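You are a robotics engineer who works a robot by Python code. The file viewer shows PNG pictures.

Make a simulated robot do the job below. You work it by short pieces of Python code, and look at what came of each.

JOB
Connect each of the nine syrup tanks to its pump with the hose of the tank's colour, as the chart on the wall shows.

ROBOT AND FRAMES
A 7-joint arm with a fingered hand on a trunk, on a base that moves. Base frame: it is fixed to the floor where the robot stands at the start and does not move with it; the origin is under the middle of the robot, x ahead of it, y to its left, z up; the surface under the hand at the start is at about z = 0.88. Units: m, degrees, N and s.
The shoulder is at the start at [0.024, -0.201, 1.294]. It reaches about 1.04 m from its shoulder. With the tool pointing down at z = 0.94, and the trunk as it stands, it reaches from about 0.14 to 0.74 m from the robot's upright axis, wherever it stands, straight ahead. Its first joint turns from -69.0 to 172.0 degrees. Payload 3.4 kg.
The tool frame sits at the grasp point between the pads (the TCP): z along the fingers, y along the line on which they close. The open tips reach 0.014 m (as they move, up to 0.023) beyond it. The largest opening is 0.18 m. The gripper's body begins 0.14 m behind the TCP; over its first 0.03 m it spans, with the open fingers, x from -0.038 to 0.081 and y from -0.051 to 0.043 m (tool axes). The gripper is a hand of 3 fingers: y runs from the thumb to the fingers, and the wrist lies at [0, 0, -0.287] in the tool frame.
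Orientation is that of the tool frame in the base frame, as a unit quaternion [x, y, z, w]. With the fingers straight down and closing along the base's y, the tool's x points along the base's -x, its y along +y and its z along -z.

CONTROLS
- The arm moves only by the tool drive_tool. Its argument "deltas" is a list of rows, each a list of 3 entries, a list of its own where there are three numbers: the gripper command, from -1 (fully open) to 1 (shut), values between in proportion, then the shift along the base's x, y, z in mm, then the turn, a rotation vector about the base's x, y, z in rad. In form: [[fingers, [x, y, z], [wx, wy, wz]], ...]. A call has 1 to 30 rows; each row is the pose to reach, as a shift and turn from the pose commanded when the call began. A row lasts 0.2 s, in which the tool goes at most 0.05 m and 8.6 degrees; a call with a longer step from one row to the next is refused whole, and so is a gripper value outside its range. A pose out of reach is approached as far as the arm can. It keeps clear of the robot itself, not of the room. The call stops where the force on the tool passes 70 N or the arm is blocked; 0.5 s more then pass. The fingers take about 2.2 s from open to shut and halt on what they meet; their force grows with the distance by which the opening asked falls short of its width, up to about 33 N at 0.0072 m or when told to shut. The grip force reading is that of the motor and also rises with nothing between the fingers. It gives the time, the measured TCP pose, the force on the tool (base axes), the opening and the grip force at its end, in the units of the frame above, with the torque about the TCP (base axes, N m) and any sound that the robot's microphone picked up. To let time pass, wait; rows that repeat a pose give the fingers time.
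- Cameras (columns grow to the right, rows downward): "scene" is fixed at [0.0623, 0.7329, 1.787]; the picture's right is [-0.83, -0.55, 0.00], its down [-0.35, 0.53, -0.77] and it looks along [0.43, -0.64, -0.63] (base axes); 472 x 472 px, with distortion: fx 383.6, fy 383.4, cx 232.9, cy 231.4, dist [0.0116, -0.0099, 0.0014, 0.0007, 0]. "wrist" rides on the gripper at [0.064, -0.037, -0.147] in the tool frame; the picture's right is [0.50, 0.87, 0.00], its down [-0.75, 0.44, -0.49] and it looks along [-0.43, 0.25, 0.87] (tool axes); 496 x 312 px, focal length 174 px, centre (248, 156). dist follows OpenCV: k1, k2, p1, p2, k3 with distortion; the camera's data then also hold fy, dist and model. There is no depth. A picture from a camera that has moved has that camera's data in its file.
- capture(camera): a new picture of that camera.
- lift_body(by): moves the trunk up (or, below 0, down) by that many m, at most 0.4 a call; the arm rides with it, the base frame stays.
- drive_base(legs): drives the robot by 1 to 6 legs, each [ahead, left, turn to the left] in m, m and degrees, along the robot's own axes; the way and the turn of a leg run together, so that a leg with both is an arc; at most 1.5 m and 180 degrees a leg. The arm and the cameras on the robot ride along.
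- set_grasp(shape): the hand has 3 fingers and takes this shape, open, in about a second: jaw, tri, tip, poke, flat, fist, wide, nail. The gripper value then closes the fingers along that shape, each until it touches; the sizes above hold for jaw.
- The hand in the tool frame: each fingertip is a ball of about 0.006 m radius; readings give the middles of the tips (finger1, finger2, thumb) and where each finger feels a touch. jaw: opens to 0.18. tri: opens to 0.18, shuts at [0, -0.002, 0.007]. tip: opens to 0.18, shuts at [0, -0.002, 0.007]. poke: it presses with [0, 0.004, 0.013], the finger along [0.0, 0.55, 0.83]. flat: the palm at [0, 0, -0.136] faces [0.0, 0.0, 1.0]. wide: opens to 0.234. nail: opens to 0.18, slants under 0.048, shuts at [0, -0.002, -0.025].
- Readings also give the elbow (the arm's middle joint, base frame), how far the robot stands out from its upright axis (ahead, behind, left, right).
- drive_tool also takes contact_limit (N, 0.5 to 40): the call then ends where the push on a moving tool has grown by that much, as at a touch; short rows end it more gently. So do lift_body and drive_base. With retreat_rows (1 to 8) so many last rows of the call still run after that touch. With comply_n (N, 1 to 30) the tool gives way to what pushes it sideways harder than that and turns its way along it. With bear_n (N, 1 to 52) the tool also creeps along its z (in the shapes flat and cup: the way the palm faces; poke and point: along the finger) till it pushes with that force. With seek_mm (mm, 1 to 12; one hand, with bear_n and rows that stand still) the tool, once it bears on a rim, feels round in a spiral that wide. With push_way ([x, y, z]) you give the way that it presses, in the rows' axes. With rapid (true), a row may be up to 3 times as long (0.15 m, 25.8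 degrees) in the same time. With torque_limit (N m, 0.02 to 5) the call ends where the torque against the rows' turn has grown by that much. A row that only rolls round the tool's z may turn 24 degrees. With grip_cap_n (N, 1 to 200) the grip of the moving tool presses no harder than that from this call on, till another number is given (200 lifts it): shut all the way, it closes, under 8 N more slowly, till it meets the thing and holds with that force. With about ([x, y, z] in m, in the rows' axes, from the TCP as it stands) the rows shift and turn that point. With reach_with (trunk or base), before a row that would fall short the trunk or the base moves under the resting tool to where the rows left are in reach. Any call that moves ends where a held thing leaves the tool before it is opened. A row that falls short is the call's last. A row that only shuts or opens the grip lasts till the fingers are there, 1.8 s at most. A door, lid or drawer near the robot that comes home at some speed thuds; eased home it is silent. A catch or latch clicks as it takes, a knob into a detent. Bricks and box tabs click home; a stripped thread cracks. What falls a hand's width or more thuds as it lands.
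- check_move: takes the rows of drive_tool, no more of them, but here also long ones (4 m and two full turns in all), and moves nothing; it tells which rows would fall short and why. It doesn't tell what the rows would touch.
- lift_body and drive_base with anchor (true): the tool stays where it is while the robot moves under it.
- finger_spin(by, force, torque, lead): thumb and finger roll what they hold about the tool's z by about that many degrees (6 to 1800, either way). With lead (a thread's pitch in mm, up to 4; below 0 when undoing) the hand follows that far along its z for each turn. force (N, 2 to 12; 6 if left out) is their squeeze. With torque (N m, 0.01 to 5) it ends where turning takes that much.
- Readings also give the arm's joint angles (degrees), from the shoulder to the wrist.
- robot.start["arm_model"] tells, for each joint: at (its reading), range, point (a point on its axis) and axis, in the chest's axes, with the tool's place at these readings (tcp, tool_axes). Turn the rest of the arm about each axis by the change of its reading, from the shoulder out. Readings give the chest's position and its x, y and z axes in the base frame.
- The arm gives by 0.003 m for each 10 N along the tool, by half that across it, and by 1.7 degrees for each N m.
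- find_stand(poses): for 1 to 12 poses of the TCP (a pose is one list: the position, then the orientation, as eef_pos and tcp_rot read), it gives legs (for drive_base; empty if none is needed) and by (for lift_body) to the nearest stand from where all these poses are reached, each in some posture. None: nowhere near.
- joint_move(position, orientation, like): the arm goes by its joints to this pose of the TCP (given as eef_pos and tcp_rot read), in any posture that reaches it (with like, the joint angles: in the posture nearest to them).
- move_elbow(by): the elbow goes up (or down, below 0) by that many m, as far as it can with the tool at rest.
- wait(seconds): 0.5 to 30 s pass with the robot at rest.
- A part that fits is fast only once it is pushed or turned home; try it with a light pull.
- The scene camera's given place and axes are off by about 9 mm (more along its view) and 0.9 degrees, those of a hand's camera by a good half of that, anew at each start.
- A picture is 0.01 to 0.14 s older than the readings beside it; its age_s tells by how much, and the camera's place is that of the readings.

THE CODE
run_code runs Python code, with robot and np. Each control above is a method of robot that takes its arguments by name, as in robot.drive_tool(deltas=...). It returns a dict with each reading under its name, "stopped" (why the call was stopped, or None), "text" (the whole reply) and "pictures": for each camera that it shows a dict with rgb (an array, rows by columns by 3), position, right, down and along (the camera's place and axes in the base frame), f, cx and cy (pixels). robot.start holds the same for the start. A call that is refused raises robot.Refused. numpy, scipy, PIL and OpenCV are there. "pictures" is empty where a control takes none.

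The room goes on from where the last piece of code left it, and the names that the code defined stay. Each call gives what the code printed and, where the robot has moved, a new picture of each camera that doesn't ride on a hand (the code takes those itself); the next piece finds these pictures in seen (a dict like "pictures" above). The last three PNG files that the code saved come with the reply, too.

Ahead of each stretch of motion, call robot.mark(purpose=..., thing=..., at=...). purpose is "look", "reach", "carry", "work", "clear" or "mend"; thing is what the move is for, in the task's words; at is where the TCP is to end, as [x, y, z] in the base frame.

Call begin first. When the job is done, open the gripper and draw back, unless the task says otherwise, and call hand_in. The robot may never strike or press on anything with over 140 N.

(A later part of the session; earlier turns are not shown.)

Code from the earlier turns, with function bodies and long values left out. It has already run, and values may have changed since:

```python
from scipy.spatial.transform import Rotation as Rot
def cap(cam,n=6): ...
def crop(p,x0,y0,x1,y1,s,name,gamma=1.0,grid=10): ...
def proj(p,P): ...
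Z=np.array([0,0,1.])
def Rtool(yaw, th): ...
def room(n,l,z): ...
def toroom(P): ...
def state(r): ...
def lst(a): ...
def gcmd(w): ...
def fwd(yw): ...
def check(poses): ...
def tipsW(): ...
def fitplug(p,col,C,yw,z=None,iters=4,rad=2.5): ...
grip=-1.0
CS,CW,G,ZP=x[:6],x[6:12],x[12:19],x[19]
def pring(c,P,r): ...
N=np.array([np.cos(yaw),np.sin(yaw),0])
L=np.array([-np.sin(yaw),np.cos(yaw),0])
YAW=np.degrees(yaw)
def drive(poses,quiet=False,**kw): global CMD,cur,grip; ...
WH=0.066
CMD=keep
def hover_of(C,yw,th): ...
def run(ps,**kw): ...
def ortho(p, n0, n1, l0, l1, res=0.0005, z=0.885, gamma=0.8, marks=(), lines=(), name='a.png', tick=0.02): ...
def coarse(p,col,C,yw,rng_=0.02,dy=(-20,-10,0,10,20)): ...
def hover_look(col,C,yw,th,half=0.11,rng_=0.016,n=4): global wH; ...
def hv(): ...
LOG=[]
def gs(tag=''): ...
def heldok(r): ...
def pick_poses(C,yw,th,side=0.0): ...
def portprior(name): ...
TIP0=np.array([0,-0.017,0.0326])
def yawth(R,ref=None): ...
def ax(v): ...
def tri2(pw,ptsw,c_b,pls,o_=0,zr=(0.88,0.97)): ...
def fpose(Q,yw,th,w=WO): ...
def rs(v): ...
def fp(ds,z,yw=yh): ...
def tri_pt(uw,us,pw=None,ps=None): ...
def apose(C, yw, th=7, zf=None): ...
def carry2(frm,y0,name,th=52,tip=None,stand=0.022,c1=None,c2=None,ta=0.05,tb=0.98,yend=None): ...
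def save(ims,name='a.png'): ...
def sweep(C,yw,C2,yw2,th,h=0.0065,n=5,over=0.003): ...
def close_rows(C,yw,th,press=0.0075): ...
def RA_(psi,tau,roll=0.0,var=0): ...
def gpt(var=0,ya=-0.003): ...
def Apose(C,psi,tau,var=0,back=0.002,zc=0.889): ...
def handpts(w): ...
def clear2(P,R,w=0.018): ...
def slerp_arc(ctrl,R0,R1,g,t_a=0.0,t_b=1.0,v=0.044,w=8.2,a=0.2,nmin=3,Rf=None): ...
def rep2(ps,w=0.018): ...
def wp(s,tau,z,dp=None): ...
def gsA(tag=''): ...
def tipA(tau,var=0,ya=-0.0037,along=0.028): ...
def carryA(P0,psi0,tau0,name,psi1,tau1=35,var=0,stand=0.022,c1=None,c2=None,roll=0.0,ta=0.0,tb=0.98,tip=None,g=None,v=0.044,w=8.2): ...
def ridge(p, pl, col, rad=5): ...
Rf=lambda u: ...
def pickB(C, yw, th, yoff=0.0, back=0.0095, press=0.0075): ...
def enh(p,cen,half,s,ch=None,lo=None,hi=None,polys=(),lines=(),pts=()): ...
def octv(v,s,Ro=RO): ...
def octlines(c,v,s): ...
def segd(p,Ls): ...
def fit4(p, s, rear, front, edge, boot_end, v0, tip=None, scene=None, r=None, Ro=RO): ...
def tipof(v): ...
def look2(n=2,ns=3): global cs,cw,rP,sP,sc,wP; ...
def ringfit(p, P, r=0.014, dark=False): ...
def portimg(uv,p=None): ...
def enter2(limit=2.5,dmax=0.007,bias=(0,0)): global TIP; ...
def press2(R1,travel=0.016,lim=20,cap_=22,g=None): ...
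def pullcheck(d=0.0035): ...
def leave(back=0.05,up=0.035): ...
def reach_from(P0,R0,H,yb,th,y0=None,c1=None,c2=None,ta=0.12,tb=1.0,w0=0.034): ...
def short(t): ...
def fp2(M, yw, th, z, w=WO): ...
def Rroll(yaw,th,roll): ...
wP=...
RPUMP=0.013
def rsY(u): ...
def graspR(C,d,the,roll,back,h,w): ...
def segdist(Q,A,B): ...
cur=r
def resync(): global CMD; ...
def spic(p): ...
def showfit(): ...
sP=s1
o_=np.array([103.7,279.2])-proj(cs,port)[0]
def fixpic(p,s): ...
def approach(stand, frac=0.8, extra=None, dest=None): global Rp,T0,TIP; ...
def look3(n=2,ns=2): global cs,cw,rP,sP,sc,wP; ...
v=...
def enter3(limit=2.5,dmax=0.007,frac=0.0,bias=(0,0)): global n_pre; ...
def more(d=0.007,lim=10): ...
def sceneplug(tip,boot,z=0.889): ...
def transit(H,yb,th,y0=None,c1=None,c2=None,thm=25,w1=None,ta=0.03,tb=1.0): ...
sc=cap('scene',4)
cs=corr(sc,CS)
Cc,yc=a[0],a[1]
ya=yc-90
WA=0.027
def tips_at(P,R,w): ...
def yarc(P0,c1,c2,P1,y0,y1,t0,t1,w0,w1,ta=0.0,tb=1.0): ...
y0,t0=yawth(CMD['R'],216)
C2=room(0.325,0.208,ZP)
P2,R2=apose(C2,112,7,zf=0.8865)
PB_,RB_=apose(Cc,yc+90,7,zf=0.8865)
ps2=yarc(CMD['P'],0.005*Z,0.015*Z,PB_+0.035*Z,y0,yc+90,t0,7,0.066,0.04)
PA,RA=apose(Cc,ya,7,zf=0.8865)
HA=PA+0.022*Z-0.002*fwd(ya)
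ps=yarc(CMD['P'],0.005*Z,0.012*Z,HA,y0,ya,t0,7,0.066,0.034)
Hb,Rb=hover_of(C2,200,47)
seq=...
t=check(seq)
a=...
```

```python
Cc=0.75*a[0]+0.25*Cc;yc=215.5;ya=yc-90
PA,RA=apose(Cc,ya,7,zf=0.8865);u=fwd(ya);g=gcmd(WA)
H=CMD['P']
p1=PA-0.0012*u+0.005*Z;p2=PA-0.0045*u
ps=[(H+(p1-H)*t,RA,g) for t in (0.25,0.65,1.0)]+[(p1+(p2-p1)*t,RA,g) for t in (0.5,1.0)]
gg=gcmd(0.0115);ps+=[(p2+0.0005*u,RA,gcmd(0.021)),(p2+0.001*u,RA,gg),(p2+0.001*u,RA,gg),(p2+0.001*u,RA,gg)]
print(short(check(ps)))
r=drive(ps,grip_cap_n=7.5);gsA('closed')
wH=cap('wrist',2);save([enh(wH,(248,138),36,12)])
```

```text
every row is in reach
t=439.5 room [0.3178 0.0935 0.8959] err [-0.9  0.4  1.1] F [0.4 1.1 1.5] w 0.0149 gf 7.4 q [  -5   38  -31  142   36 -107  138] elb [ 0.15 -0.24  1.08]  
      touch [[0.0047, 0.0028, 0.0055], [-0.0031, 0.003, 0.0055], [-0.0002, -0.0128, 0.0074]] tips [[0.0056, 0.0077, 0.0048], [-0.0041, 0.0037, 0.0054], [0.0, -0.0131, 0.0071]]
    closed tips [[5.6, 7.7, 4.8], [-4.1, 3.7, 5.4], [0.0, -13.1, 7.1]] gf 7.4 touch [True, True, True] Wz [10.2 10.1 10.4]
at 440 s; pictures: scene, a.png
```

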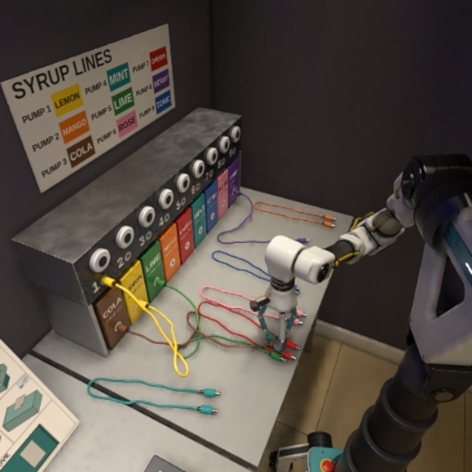

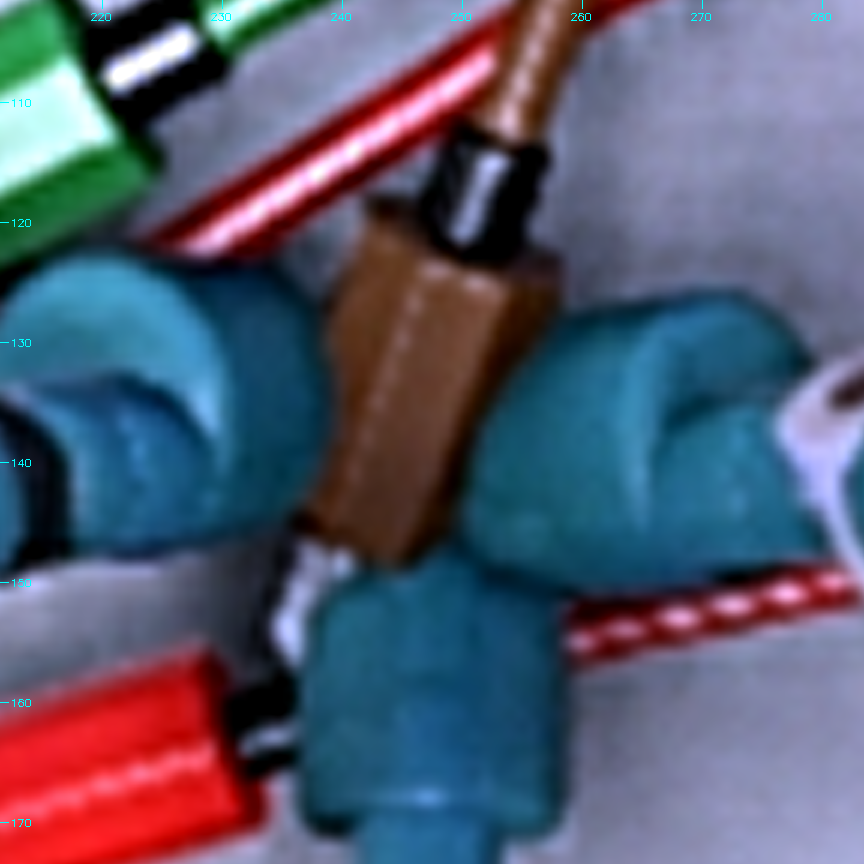

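```python
P0=CMD['P'].copy()
C2=room(0.327,0.208,ZP);y2=ya-22
P2,R2=apose(C2,y2,7,zf=0.8865);P2[2]=P0[2]
ctrl=[P0,P0+0.03*Z+0.004*L,P2+0.03*Z-0.01*L,P2]
ps=slerp_arc(ctrl,CMD['R'],R2,grip,0.2,0.85,v=0.025,w=6,a=0.2)
print(len(ps),[(round(toroom(P)[1],3),round(P[2]-P0[2],3)) for P,R,g in ps])
t=check(ps);print(short(t))
Hb,Rb=hover_of(C2,200,47)
print(short(check(ps+[(P2+0.02*Z,R2,grip),(0.5*(P2+Hb)+0.02*Z,Rtool(150,27),grip),(Hb,Rb,grip)])))
if 'every row' in t:
    robot.mark(purpose='carry',thing='brown (cola) hose plug, to bare table for the working grip',at=lst(P2))
    r=drive(ps);gsA('set')
    wH=cap('wrist',2);save([enh(wH,(248,138),36,12),crop(wH,100,0,400,300,2.8,None,0.8,grid=0)])
```

```text
8 [(np.float64(0.094), np.float64(0.004)), (np.float64(0.104), np.float64(0.014)), (np.float64(0.123), np.float64(0.02)), (np.float64(0.146), np.float64(0.022)), (np.float64(0.17), np.float64(0.02)), (np.float64(0.19), np.float64(0.014)), (np.float64(0.201), np.float64(0.004)), (np.float64(0.203), np.float64(0.0))]
every row is in reach
every row is in reach
t=441.6 room [0.3269 0.2026 0.8959] err [-0.5 -0.6  1.1] F [ 0.7 -0.7  1.3] w 0.0141 gf 5.1 q [   5   22  -42  133   25 -114  162] elb [ 0.17 -0.12  1.03]  
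      touch [[0.0054, 0.0035, 0.0048], [-0.0039, 0.0037, 0.0061], [0.0003, -0.0117, 0.0072]] tips [[0.0056, 0.0077, 0.0048], [-0.0055, 0.0041, 0.0061], [0.0, -0.0131, 0.0071]]
    set tips [[5.6, 7.7, 4.8], [-5.5, 4.1, 6.1], [0.0, -13.1, 7.1]] gf 5.1 touch [True, True, True] Wz [10.2  9.4 10.4]
at 442 s; pictures: scene, a.png
```

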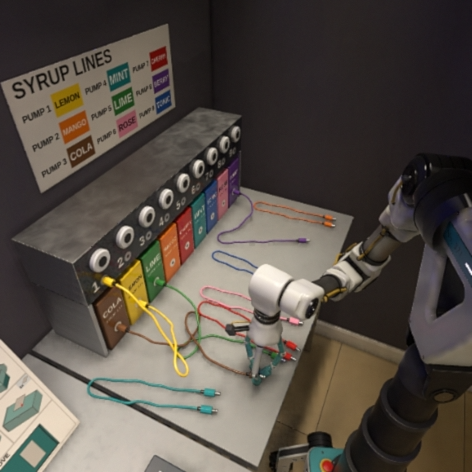

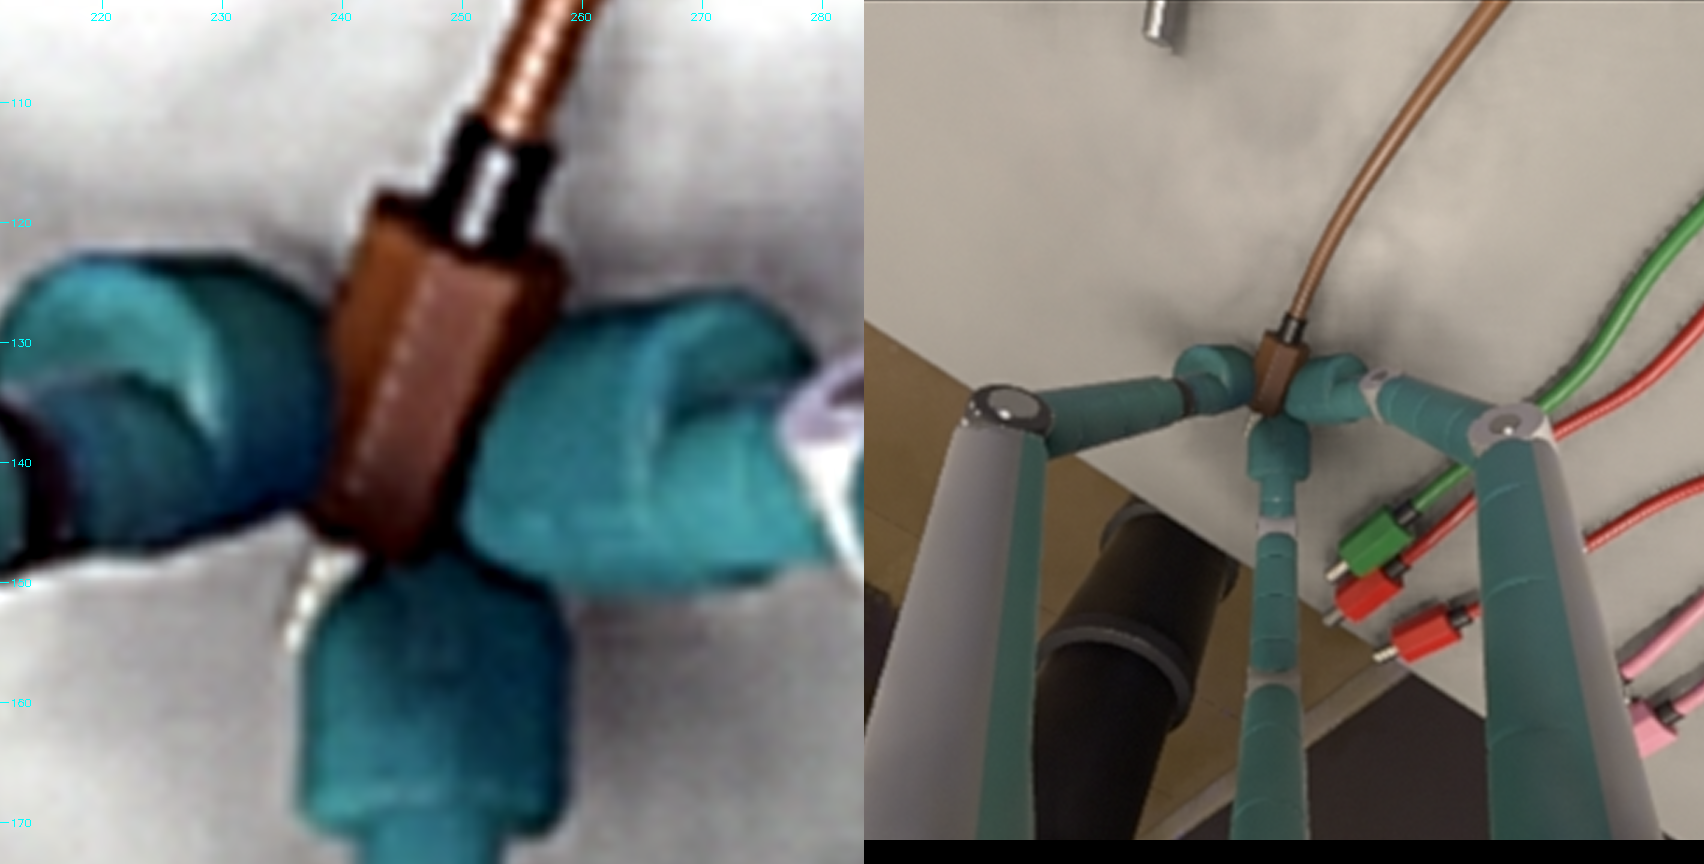

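```python
Cc=room(0.326,0.206,ZP);yc=200
Hb,Rb=hover_of(Cc,yc,47)
P0=CMD['P'].copy();y0,t0=yawth(CMD['R'],110)
op=[(P0,CMD['R'],gcmd(0.03))]
ps=op+yarc(P0,0.035*Z,0.012*Z,Hb,y0,yc,t0,47,0.03,WH,0.12,1.0)
print(len(ps),[round(tips_at(P,R,(1-g)*0.09)[:,2].min(),3) for P,R,g in ps])
t=check(ps);print(short(t))
port=portprior(3)
Pp,Rp_=pick_poses(Cc,yc,47)
car=carry2(dict(P=Pp,R=Rp_,g=grip),yc,3,th=52,c1=room(0.02,0,0.12),c2=room(-0.12,0,0.0))
print(len(car),short(check(ps[::2]+[(Pp,Rp_,grip)]+car[::2]+car[-1:])))
if 'every row' in t:
    robot.mark(purpose='reach',thing='brown (cola) hose plug',at=lst(Pp))
    r=run(ps);print(cur['joint angles'],cur['elbow'])
    a=hover_look('c',Cc,yc,47,n=3)
```

```text
18 [np.float64(0.887), np.float64(0.888), np.float64(0.892), np.float64(0.898), np.float64(0.904), np.float64(0.909), np.float64(0.913), np.float64(0.917), np.float64(0.92), np.float64(0.923), np.float64(0.924), np.float64(0.925), np.float64(0.925), np.float64(0.925), np.float64(0.924), np.float64(0.923), np.float64(0.921), np.float64(0.921)]
every row is in reach
26 every row is in reach
t=446.6 room [0.3464 0.2097 0.9398] err [-0.2 -0.4  0. ] F [-0.1  0.5  0.6] w 0.0653 gf 0.1 q [  56   31  -75   93  106 -104   74] elb [ 0.41 -0.08  1.21]  
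[56.5, 30.8, -74.7, 92.8, 105.9, -104.5, 73.8] [0.4169, -0.0153, 1.2141]
(array([0.2956, 0.2668, 0.8881]), np.float64(189.48837812756744), 38) [0.3328 0.2188 0.8881]
at 447 s; pictures: scene, a.png
```

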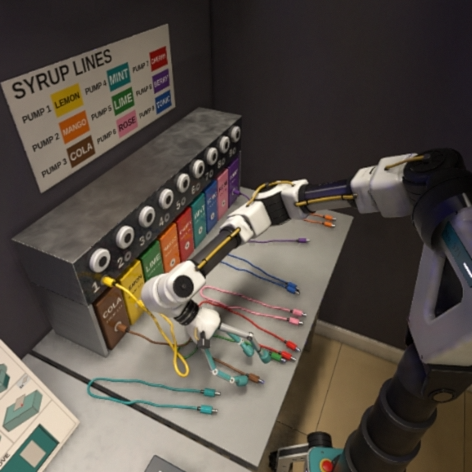

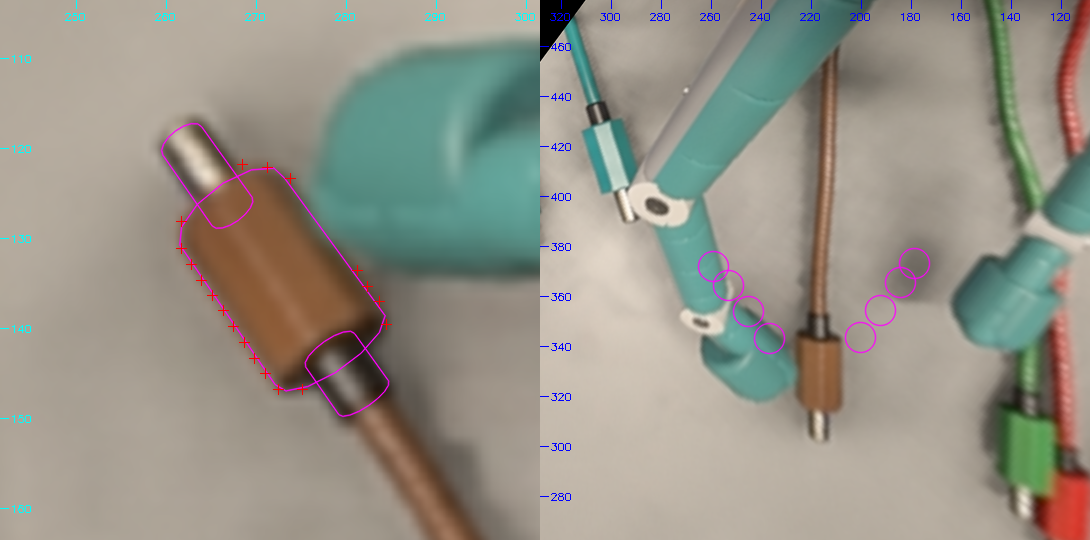

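```python
def carry3(frm,y0,name,th=52,roll=38,tip=None,stand=0.022,c1=None,c2=None,ta=0.05,tb=0.98,yend=None,ra=0.5,thm=None):
    tip=TIP0 if tip is None else tip;port=portprior(name);yend=360+YAW if yend is None else yend
    Rp=Rroll(yend,th,roll);Pe=port-stand*N-Rp@tip;t0=yawth(frm['R'])[1];P0=frm['P'];tm=(t0+th)/2 if thm is None else thm
    Rf=lambda u:Rroll(y0+(yend-y0)*u,(1-u)**2*t0+2*u*(1-u)*(2*tm-(t0+th)/2)+u*u*th,roll*np.clip((u-ra)/(1-ra),0,1))
    return slerp_arc([P0,P0+c1,Pe+c2,Pe],frm['R'],Rp,frm['g'],ta,tb,v=0.046,w=8.4,a=0.15,Rf=Rf)
Cc,yc=a[0],a[1];port=portprior(3)
app,clo=pickB(Cc,yc,47,yoff=5)
for th_,ro in((52,0),(52,25),(52,38),(52,-38),(60,30),(45,38)):
    R_=Rroll(360+YAW,th_,ro);tp=np.array([0,-0.017,0.0326]) if th_==52 else np.array([0,0.0068,0.0065])+0.0353*np.array([0,-np.cos(np.radians(th_)),np.sin(np.radians(th_))])
    print(th_,ro,clear2(port+0.0135*N-R_@tp,R_).round(4))
frm=dict(P=clo[-1][0],R=clo[-1][1],g=clo[-1][2])
car=carry3(frm,yc+5,3,c1=room(0.02,-0.02,0.13),c2=room(-0.13,0.01,-0.01))
rep2(app+clo+car);print(len(car),short(check([clo[-1]]+car)))
print([tuple(toroom(P).round(2)) for P,R,g in car[::4]])
print([(t,np.array(r['fingertips']).round(4).tolist()) for t,r in LOG if t=='closed'][-4:])
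```

```text
52 0 [ 0.0021 -0.007   0.2306  0.6506]
52 25 [ 0.002  -0.007   0.2224  0.602 ]
52 38 [0.002  0.0054 0.2152 0.5717]
52 -38 [0.0022 0.0054 0.2152 0.7054]
60 30 [ 0.0046 -0.0013  0.2182  0.6006]
45 38 [ 0.0001 -0.0006  0.2202  0.5539]
rows 40 clear face/head/table/wall [ 0.038  0.025 -0.005  0.572] | every row is in reach
29 every row is in reach
[(np.float64(0.34), np.float64(0.22), np.float64(0.89)), (np.float64(0.35), np.float64(0.21), np.float64(0.94)), (np.float64(0.39), np.float64(0.19), np.float64(0.99)), (np.float64(0.43), np.float64(0.16), np.float64(1.04)), (np.float64(0.49), np.float64(0.13), np.float64(1.08)), (np.float64(0.55), np.float64(0.1), np.float64(1.11)), (np.float64(0.62), np.float64(0.09), np.float64(1.12)), (np.float64(0.65), np.float64(0.08), np.float64(1.13))]
[('closed', [[0.0115, 0.0038, 0.0059], [-0.0121, 0.0049, 0.0059], [-0.0001, -0.0155, 0.0064]]), ('closed', [[0.0131, 0.0045, 0.0058], [-0.0118, 0.0043, 0.0059], [0.0, -0.0136, 0.0065]]), ('closed', [[0.0135, 0.0066, 0.0059], [-0.0103, 0.0061, 0.0062], [-0.0004, -0.0122, 0.0053]]), ('closed', [[0.0056, 0.0077, 0.0048], [-0.0041, 0.0037, 0.0054], [0.0, -0.0131, 0.0071]])]
at 447 s; pictures: scene
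```

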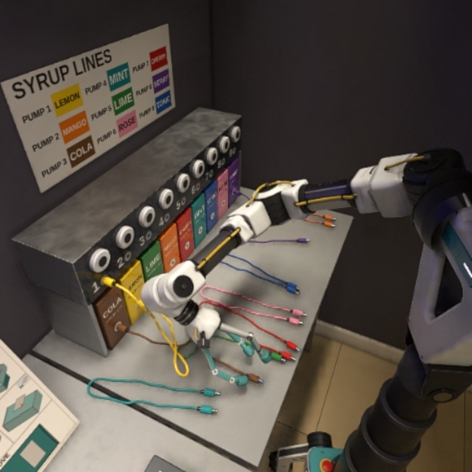

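```python
def go2(pick,carry,thing,cap_=7.5,purpose='reach',zmax=0.8879,dymin=17.8):
    robot.mark(purpose=purpose,thing=thing,at=lst(pick[-1][0]))
    r=drive(pick,grip_cap_n=cap_);gs('closed');W=tipsW()[:,2];t=np.array(r['fingertips'])*1e3;dy=t[:2,1].mean()-t[2,1]
    if r['stopped'] or not heldok(r) or r['grip_force']<4: print('NOT HELD');return False
    if W[:2].max()>zmax or dy<dymin: print('SEAT DOUBTFUL');return False
    robot.mark(purpose='carry',thing=thing,at=lst(carry[-1][0]))
    r=run(carry);gs('carried')
    return r['stopped'] is None
car=carry3(frm,yc+5,3,roll=40,c1=room(0.02,-0.02,0.13),c2=room(-0.13,0.01,-0.01))
t=check([clo[-1]]+car);print(short(t))
if 'every row' in t:
    ok=go2(app+clo,car,'brown (cola) hose plug to pump 3')
    look3()
```

```text
every row is in reach
t=449.2 room [0.3422 0.2194 0.8945] err [0.6 0.6 2.2] F [ 2.3 -0.1  6.4] w 0.0224 gf 7.0 q [ 55  30 -79  89 105 -97  73] elb [ 0.41 -0.08  1.2 ]  
      touch [[0.0079, 0.0055, 0.0078], [-0.0088, 0.0054, 0.0051], [0.0015, -0.0117, 0.0083]] tips [[0.0124, 0.004, 0.0063], [-0.013, 0.0043, 0.0046], [0.0, -0.0144, 0.0057]]
   closed F y 4.2 halfx 12.7  T y -14.4  dy 18.6 dz 0.3 gf 7.0 touch [True, True, True]  W [0.8873 0.8882 0.9011]
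SEAT DOUBTFUL
at 449 s; pictures: scene, p.png, a.png
```

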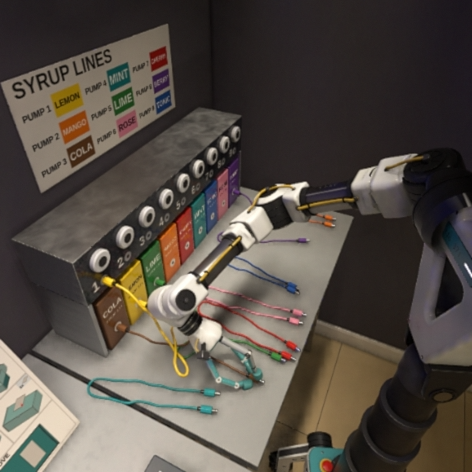

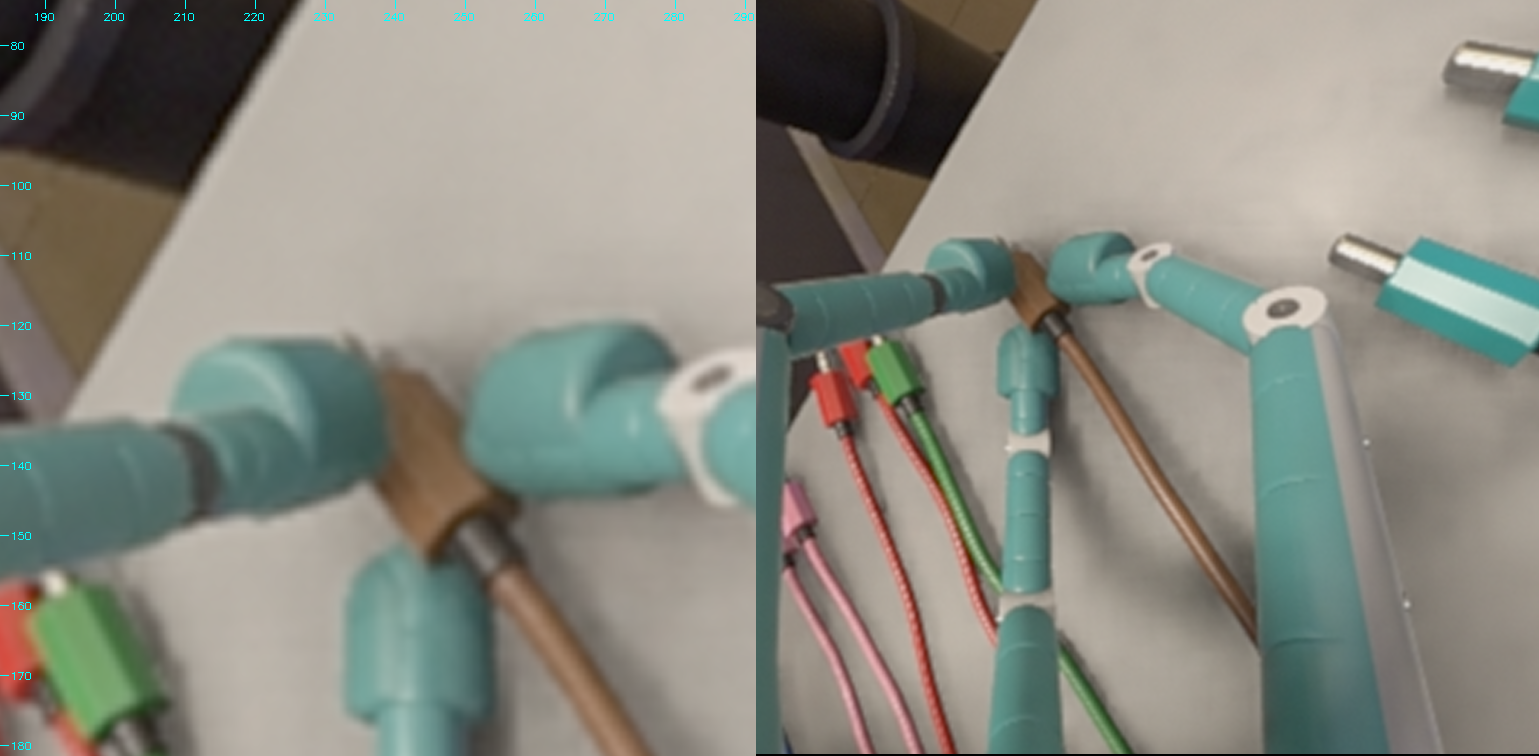

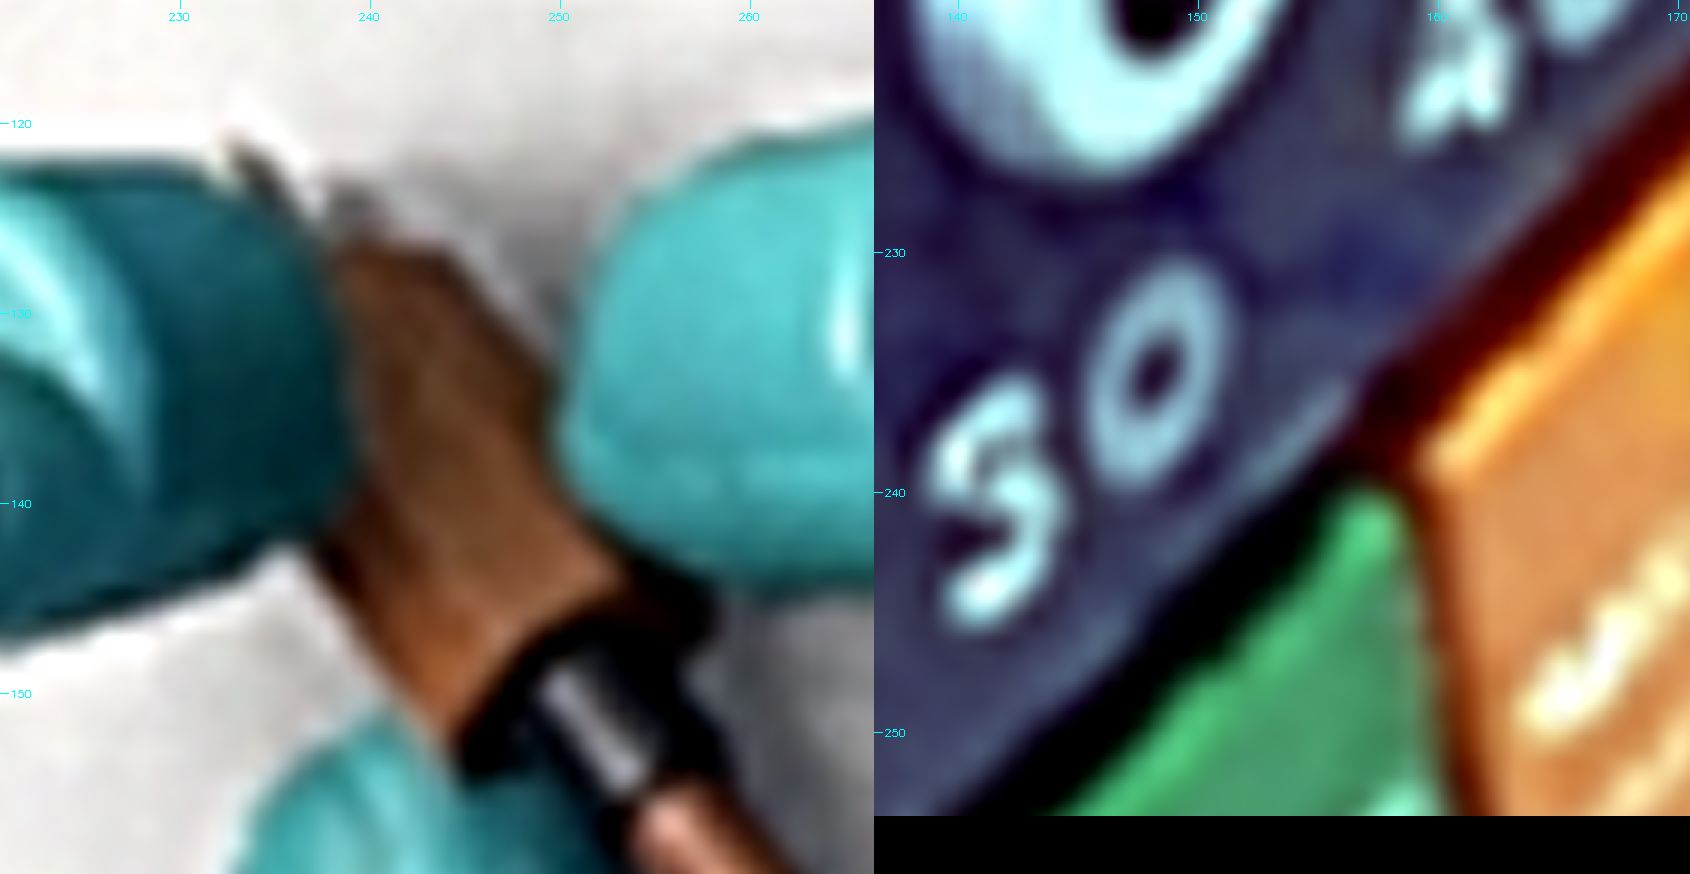

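```python
for t,r in LOG:
    if t in('closed',) and r.get('touch') and all(u is not None for u in r['touch']):
        s=state(r);T=np.array(r['touch'])@s['R'].T+s['P'];W=np.array(r['fingertips'])@s['R'].T+s['P'];tt=np.array(r['fingertips'])*1e3
        print(round(r['time']),'touch z',((T[:,2]-0.888)*1e3).round(1),'tips z',((W[:,2]-0.888)*1e3).round(1),'dy %.1f'%(tt[:2,1].mean()-tt[2,1]),'F',np.round(r['ft_force'],1),'gf',r['grip_force'],'th %.0f'%yawth(s['R'])[1])
for t,r in LOG:
    if t=='carried': print(round(r['time']),(np.array(r['fingertips'])*1e3).round(1).tolist(),r['grip_force'],r['stopped'])
```

```text
147 touch z [ 0.7 -0.5  9.2] tips z [-0.2 -1.3 14.5] dy 20.0 F [1.3 0.3 3.4] gf 8.0 th 46
162 touch z [-0.3 -0.2  9.2] tips z [-0.3 -0.7 14.9] dy 17.6 F [ 0.3 -0.4 -0.1] gf 6.5 th 57
186 touch z [ 1.9 -1.1  9.8] tips z [ 2.8 -0.4 13.1] dy 14.6 F [-1.9  0.6  3. ] gf 6.5 th 55
190 touch z [0.5 0.6 8.3] tips z [ 0.1 -0.2 12.7] dy 15.8 F [ 0.2 -0.5  5. ] gf 6.6 th 55
198 touch z [1.  1.  8.1] tips z [ 1.   1.7 11.9] dy 12.2 F [-1.2  0.1  5.6] gf 7.6 th 57
201 touch z [-0.1  1.2  9.8] tips z [ 0.   0.7 12.8] dy 15.0 F [-1.   1.1  3. ] gf 5.1 th 57
209 touch z [-0.8 -1.4  8.5] tips z [-0.5 -0.9 12.7] dy 17.5 F [0.2 0.6 3.9] gf 7.0 th 49
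233 touch z [-1.1 -2.1  8.9] tips z [-0.4  0.1 13. ] dy 18.6 F [ 1.2 -0.2  4.1] gf 7.6 th 46
241 touch z [-1.9 -1.4  7.2] tips z [-1.  -1.7 11.4] dy 17.5 F [1.  0.9 2.2] gf 7.6 th 49
296 touch z [5.  4.6 5.8] tips z [6.1 6.8 8.3] dy 20.8 F [-0.7  0.7  0.2] gf 4.5 th 7
311 touch z [-1.  -1.2  8.1] tips z [-0.8 -0.9 13.7] dy 18.9 F [1.9 1.1 3.5] gf 7.5 th 48
320 touch z [0.7 5.4 2.8] tips z [0.8 8.8 3.3] dy 22.5 F [-0.5  1.2  2.1] gf 6.7 th 30
354 touch z [-1.2 -0.7  9.9] tips z [-0.5 -1.5 13.2] dy 19.9 F [-0.2  0.1  4.6] gf 7.6 th 47
394 touch z [0.5 1.3 9.5] tips z [ 0.7  0.7 13.2] dy 18.0 F [-0.8 -0.5  5.6] gf 6.9 th 46
408 touch z [66.4 55.2 69. ] tips z [69.1 52.  71.2] dy 18.6 F [-0.1  0.5  0.3] gf 8.3 th 77
440 touch z [2.1 2.1 2.1] tips z [2.2 2.1 2.4] dy 18.8 F [0.2 1.1 1.5] gf 7.4 th 7
449 touch z [-2.8 -1.   9.4] tips z [-0.7  0.2 13.1] dy 18.6 F [2.3 0.3 6.4] gf 7.0 th 47
169 [[11.8, 6.0, 6.4], [-13.1, 5.2, 6.5], [0.2, -10.3, 5.1]] 6.5 None
194 [[11.6, 5.2, 5.7], [-12.1, 3.8, 7.2], [-0.6, -5.9, 4.9]] 6.8 None
214 [[12.8, 5.3, 6.1], [-11.5, 6.1, 6.1], [0.0, -11.6, 5.4]] 7.7 None
246 [[12.3, 4.1, 5.6], [-12.0, 6.5, 6.1], [0.6, -10.9, 4.8]] 7.7 None
359 [[10.8, 5.7, 5.7], [-12.1, 4.9, 5.9], [0.2, -15.1, 5.9]] 7.2 None
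398 [[12.2, 6.4, 7.5], [-11.8, 6.6, 7.5], [-0.7, -14.2, 8.0]] 0.1 stopped in row 18: the held thing left the tool; the commanded pose is now the measured one
411 [[13.0, 7.9, 6.0], [-10.3, 6.1, 6.2], [-0.2, -11.3, 4.8]] 7.9 None
at 449 s; pictures: none, as the robot has not moved
```

```python
def seat(r=None):
    r=r or cur;s=state(r)
    if not(r.get('touch') and all(u is not None for u in r['touch'])): return None
    T=np.array(r['touch'])@s['R'].T+s['P'];return ((T[:,2]-0.888)*1e3).round(1)
def go2(pick,carry,thing,cap_=7.5,purpose='reach',dymin=17.3):
    robot.mark(purpose=purpose,thing=thing,at=lst(pick[-1][0]))
    r=drive(pick,grip_cap_n=cap_);gs('closed');t=np.array(r['fingertips'])*1e3;dy=t[:2,1].mean()-t[2,1];sz=seat();print('contact z',sz)
    if r['stopped'] or not heldok(r) or r['grip_force']<4: print('NOT HELD');return False
    if sz[:2].mean()>-0.5 or dy<dymin: print('SEAT DOUBTFUL');return False
    robot.mark(purpose='carry',thing=thing,at=lst(carry[-1][0]))
    r=run(carry);gs('carried')
    return r['stopped'] is None
robot.mark(purpose='carry',thing='brown (cola) hose plug to pump 3',at=lst(car[-1][0]))
r=run(car);gs('carried')
look3()
```

```text
t=455.6 room [0.6467 0.08   1.1268] err [-0.7 -1.3  0.4] F [-0.1  0.  -0.4] w 0.0203 gf 8.0 q [ 106   80 -141  131  -11  -44  -31] elb [ 0.3  -0.35  1.38]  
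      touch [[0.0083, 0.0063, 0.0063], [-0.0094, 0.0058, 0.0064], [-0.0003, -0.0083, 0.0099]] tips [[0.0123, 0.0064, 0.0067], [-0.0132, 0.0074, 0.0061], [-0.0001, -0.013, 0.0058]]
   carried F y 6.9 halfx 12.8  T y -13.0  dy 19.9 dz -0.6 gf 8.0 touch [True, True, True]  W [1.1119 1.1279 1.132 ]
at 456 s; pictures: scene, p.png, a.png
```

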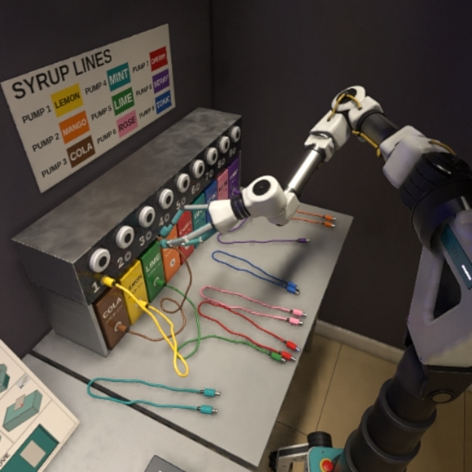

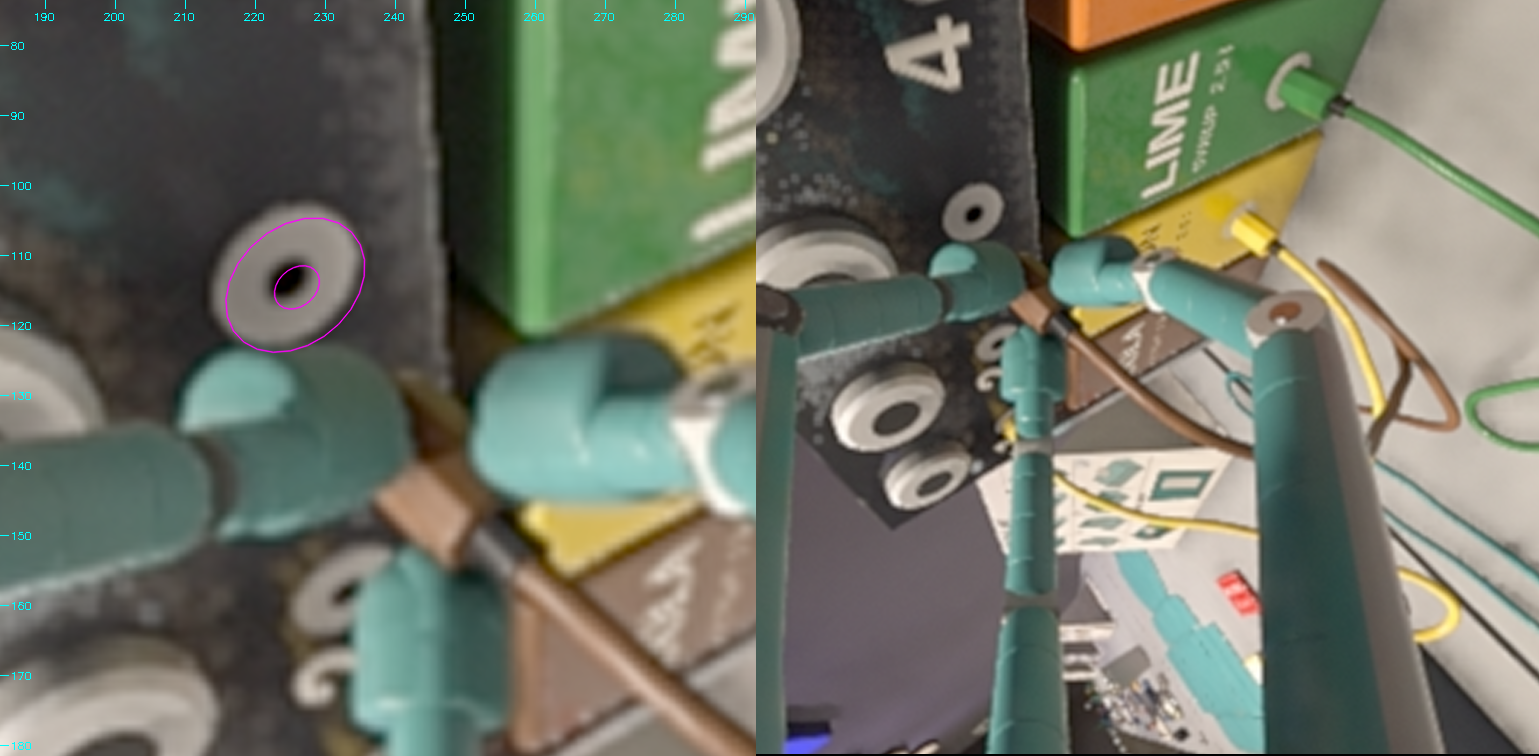

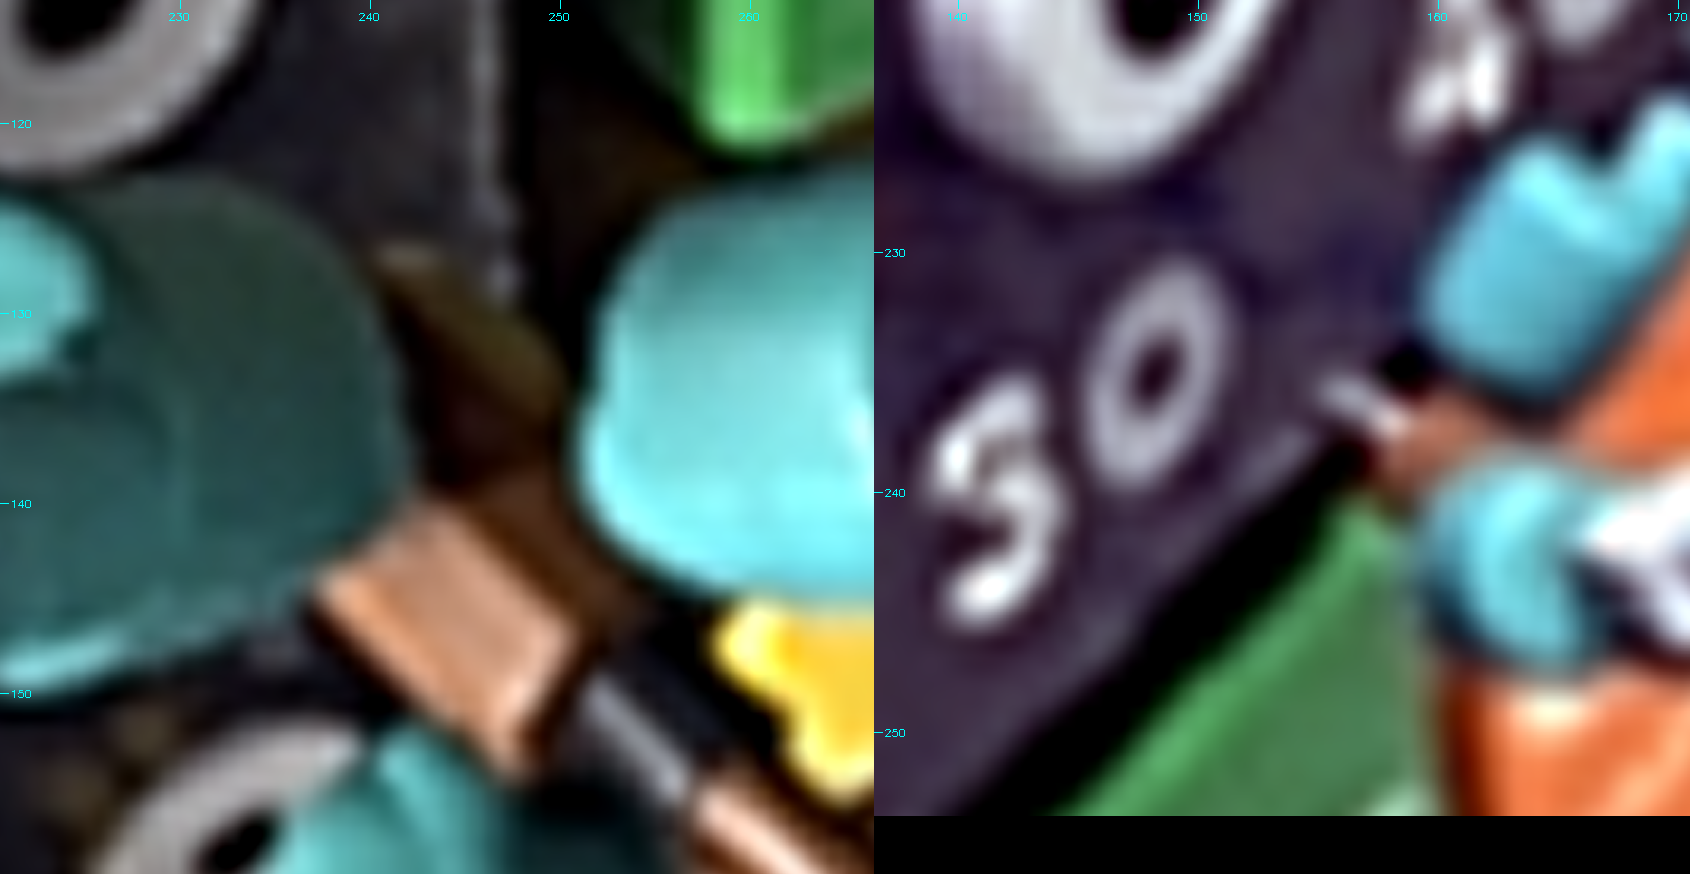

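```python
uv=ringfit(wP,port,RPUMP,dark=True);p0=port.copy();port=portimg(uv);print(toroom(port),toroom(port-p0)*1e3)
q=dict(wP);q['rgb']=255*(wP['rgb']/255)**0.5
save([enh(q,(249,143),19,24),enh(sc,(154,235),11,38,polys=[pring(cs,port,RPUMP)])],'a.png')
print(o_,proj(cs,port),v)
```

```text
ring px [224.58 113.14] shift [-1.37 -1.45] n 63 rms 0.16
[0.7055 0.0828 1.1227] [-0.     -2.7751  1.3481]
[0.0033 0.6046] [[148.8086 234.0862]] [ 0.002   0.0001  0.0075 62.8494 12.6892 32.9903]
at 456 s; pictures: a.png
```

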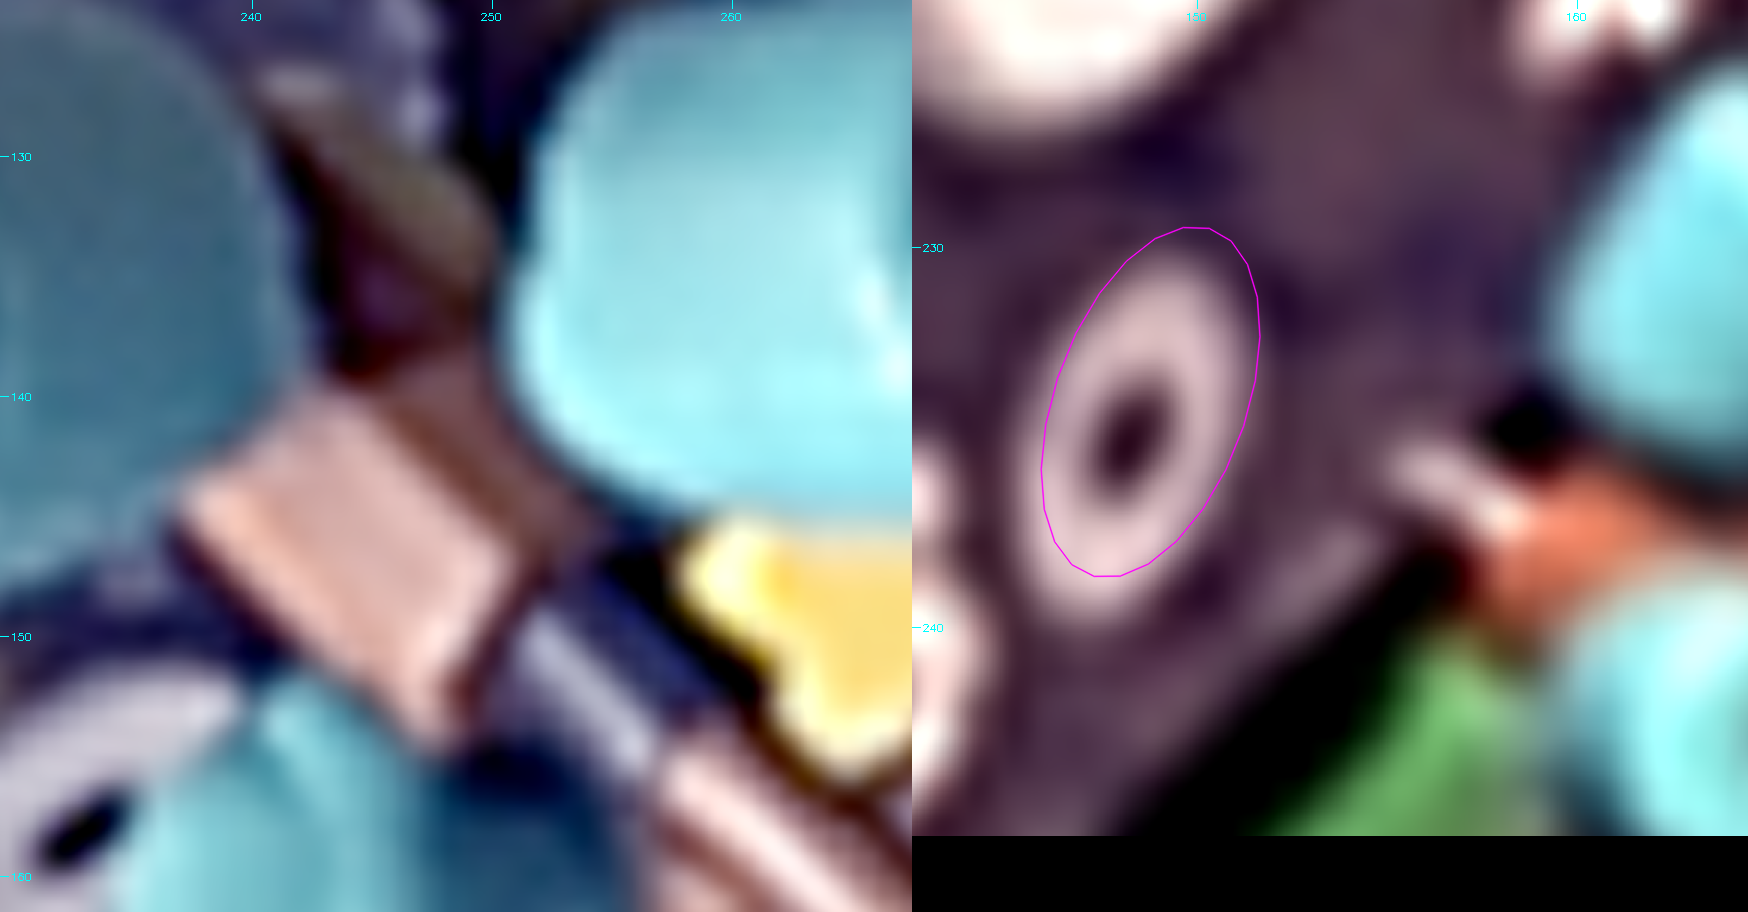

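```python
o_=np.array([148.3,235.0])-proj(cs,port)[0]
def scn(tip,front=None,sg=0.45):
    def f(C,d):
        out=list((proj(cs,C+0.0259*d)[0]+o_-tip)/sg)
        if front is not None: out+=list((proj(cs,C+0.0124*d)[0]+o_-front)/0.7)
        return out
    return f
v=fit4(wP,sP,{0:(247.8,155.0),1:(248.0,152.2),2:(251.2,147.0),3:(254.9,145.6)},{0:(236.8,144.8)},[(240,148.3),(244,151.8)],(258.3,154.5),[0,0.003,0.012,50,0],scene=scn((155.2,236.0),(158.4,237.4)))
showfit()
```

```text
v [  -0.0017    0.0008    0.0096   50.8987   -7.3513 -101.2559] sd [0.4 0.3 0.9 1.4 0.9 2.4] 
res [ 2.6  3.9 -1.   2.  -2.1  0.8  1.1 -4.7 -3.8 -2.6  0.1 -0.5  2.1  0.5 -0.1  4.4  1.8  3.  -0.8  0.4 -0.3 -0.3]
along [-7.3 -5.1  5.7] above [-2.5 -2.9 13.1] side [ 11.9 -13.5   1.1] tip px [233.3 131.2] dir [0.991 0.089 0.1  ] tip rel [-26.4   5.6   3.4]
at 456 s; pictures: b.png
```

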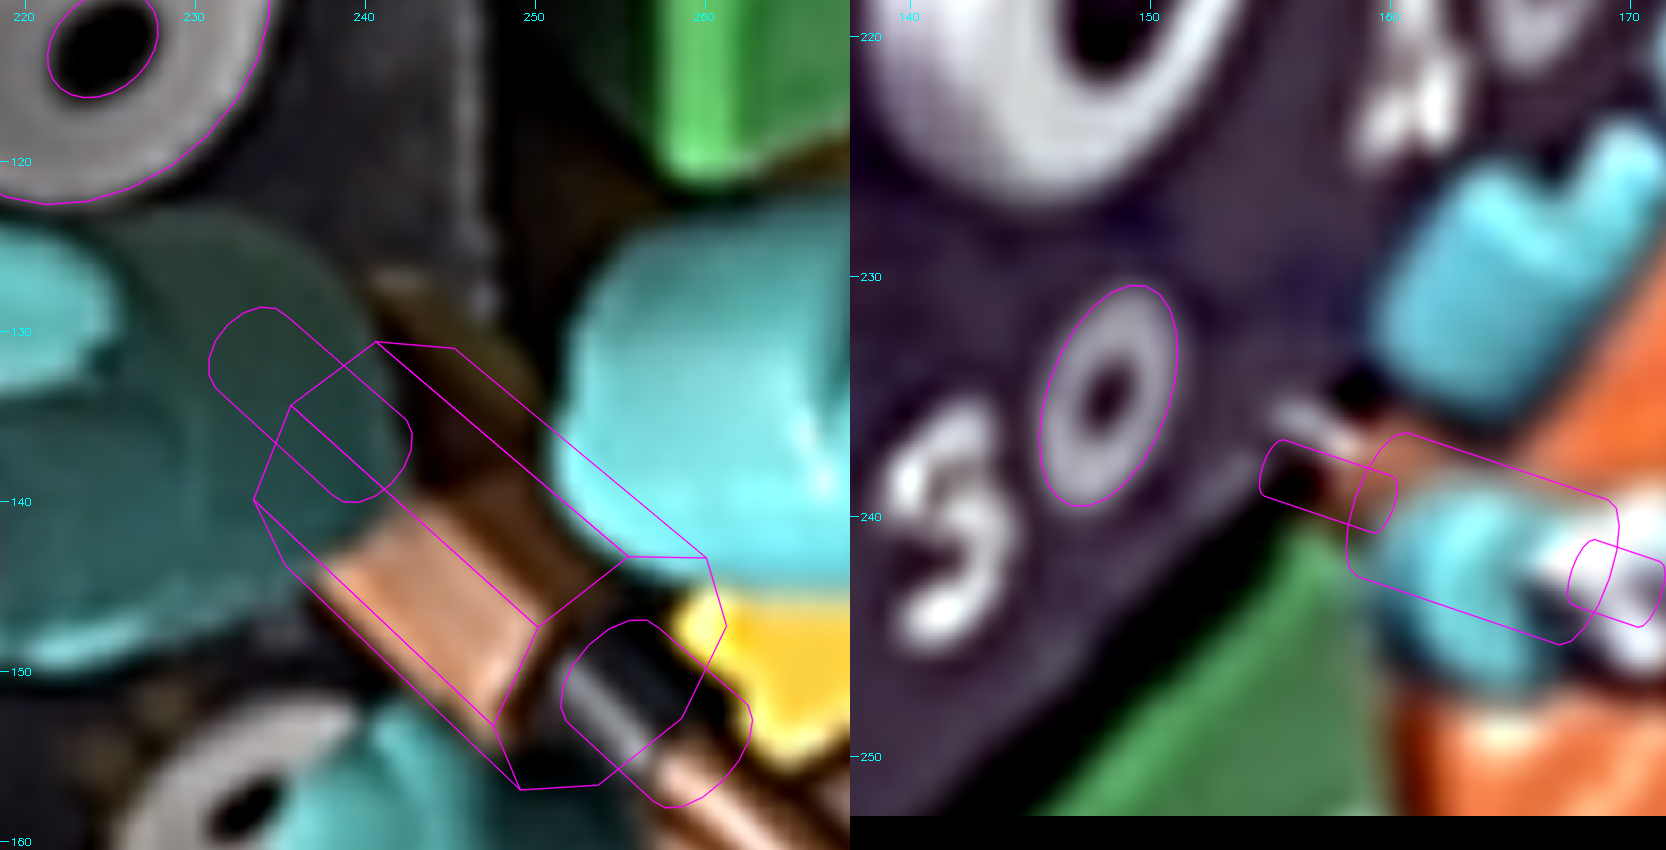

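```python
v=fit4(wP,sP,{0:(247.9,155.2),1:(248.0,152.2),2:(251.2,147.0)},{3:(240.5,127.8),4:(243.5,126.5)},[(240,148.3),(244,151.8),(247,129.8),(249.3,132.3)],(258.3,154.5),[0,0.003,0.012,50,0],scene=scn((155.2,236.0),(158.4,237.4)))
showfit()
```

```text
v [ -0.0014  -0.0012   0.0133  36.9778   2.9977 -86.3468] sd [0.4 0.2 0.9 1.7 1.2 3. ] 
res [-0.8 -0.5 -0.9  0.   0.1  0.7 -0.7 -1.6  0.6  1.8  2.2  0.9  1.2  0.9  0.7  0.   0.7 -0.6  1.1  1.3  0.4  0.4  0.1 -1.2]
along [ -9.4 -11.9   4.9] above [ 0.7  0.6 13.1] side [ 13.1 -12.3  -0.1] tip px [230.1 124.8] dir [ 0.965 -0.203  0.169] tip rel [-22.9  -1.7   4.4]
at 456 s; pictures: b.png
```

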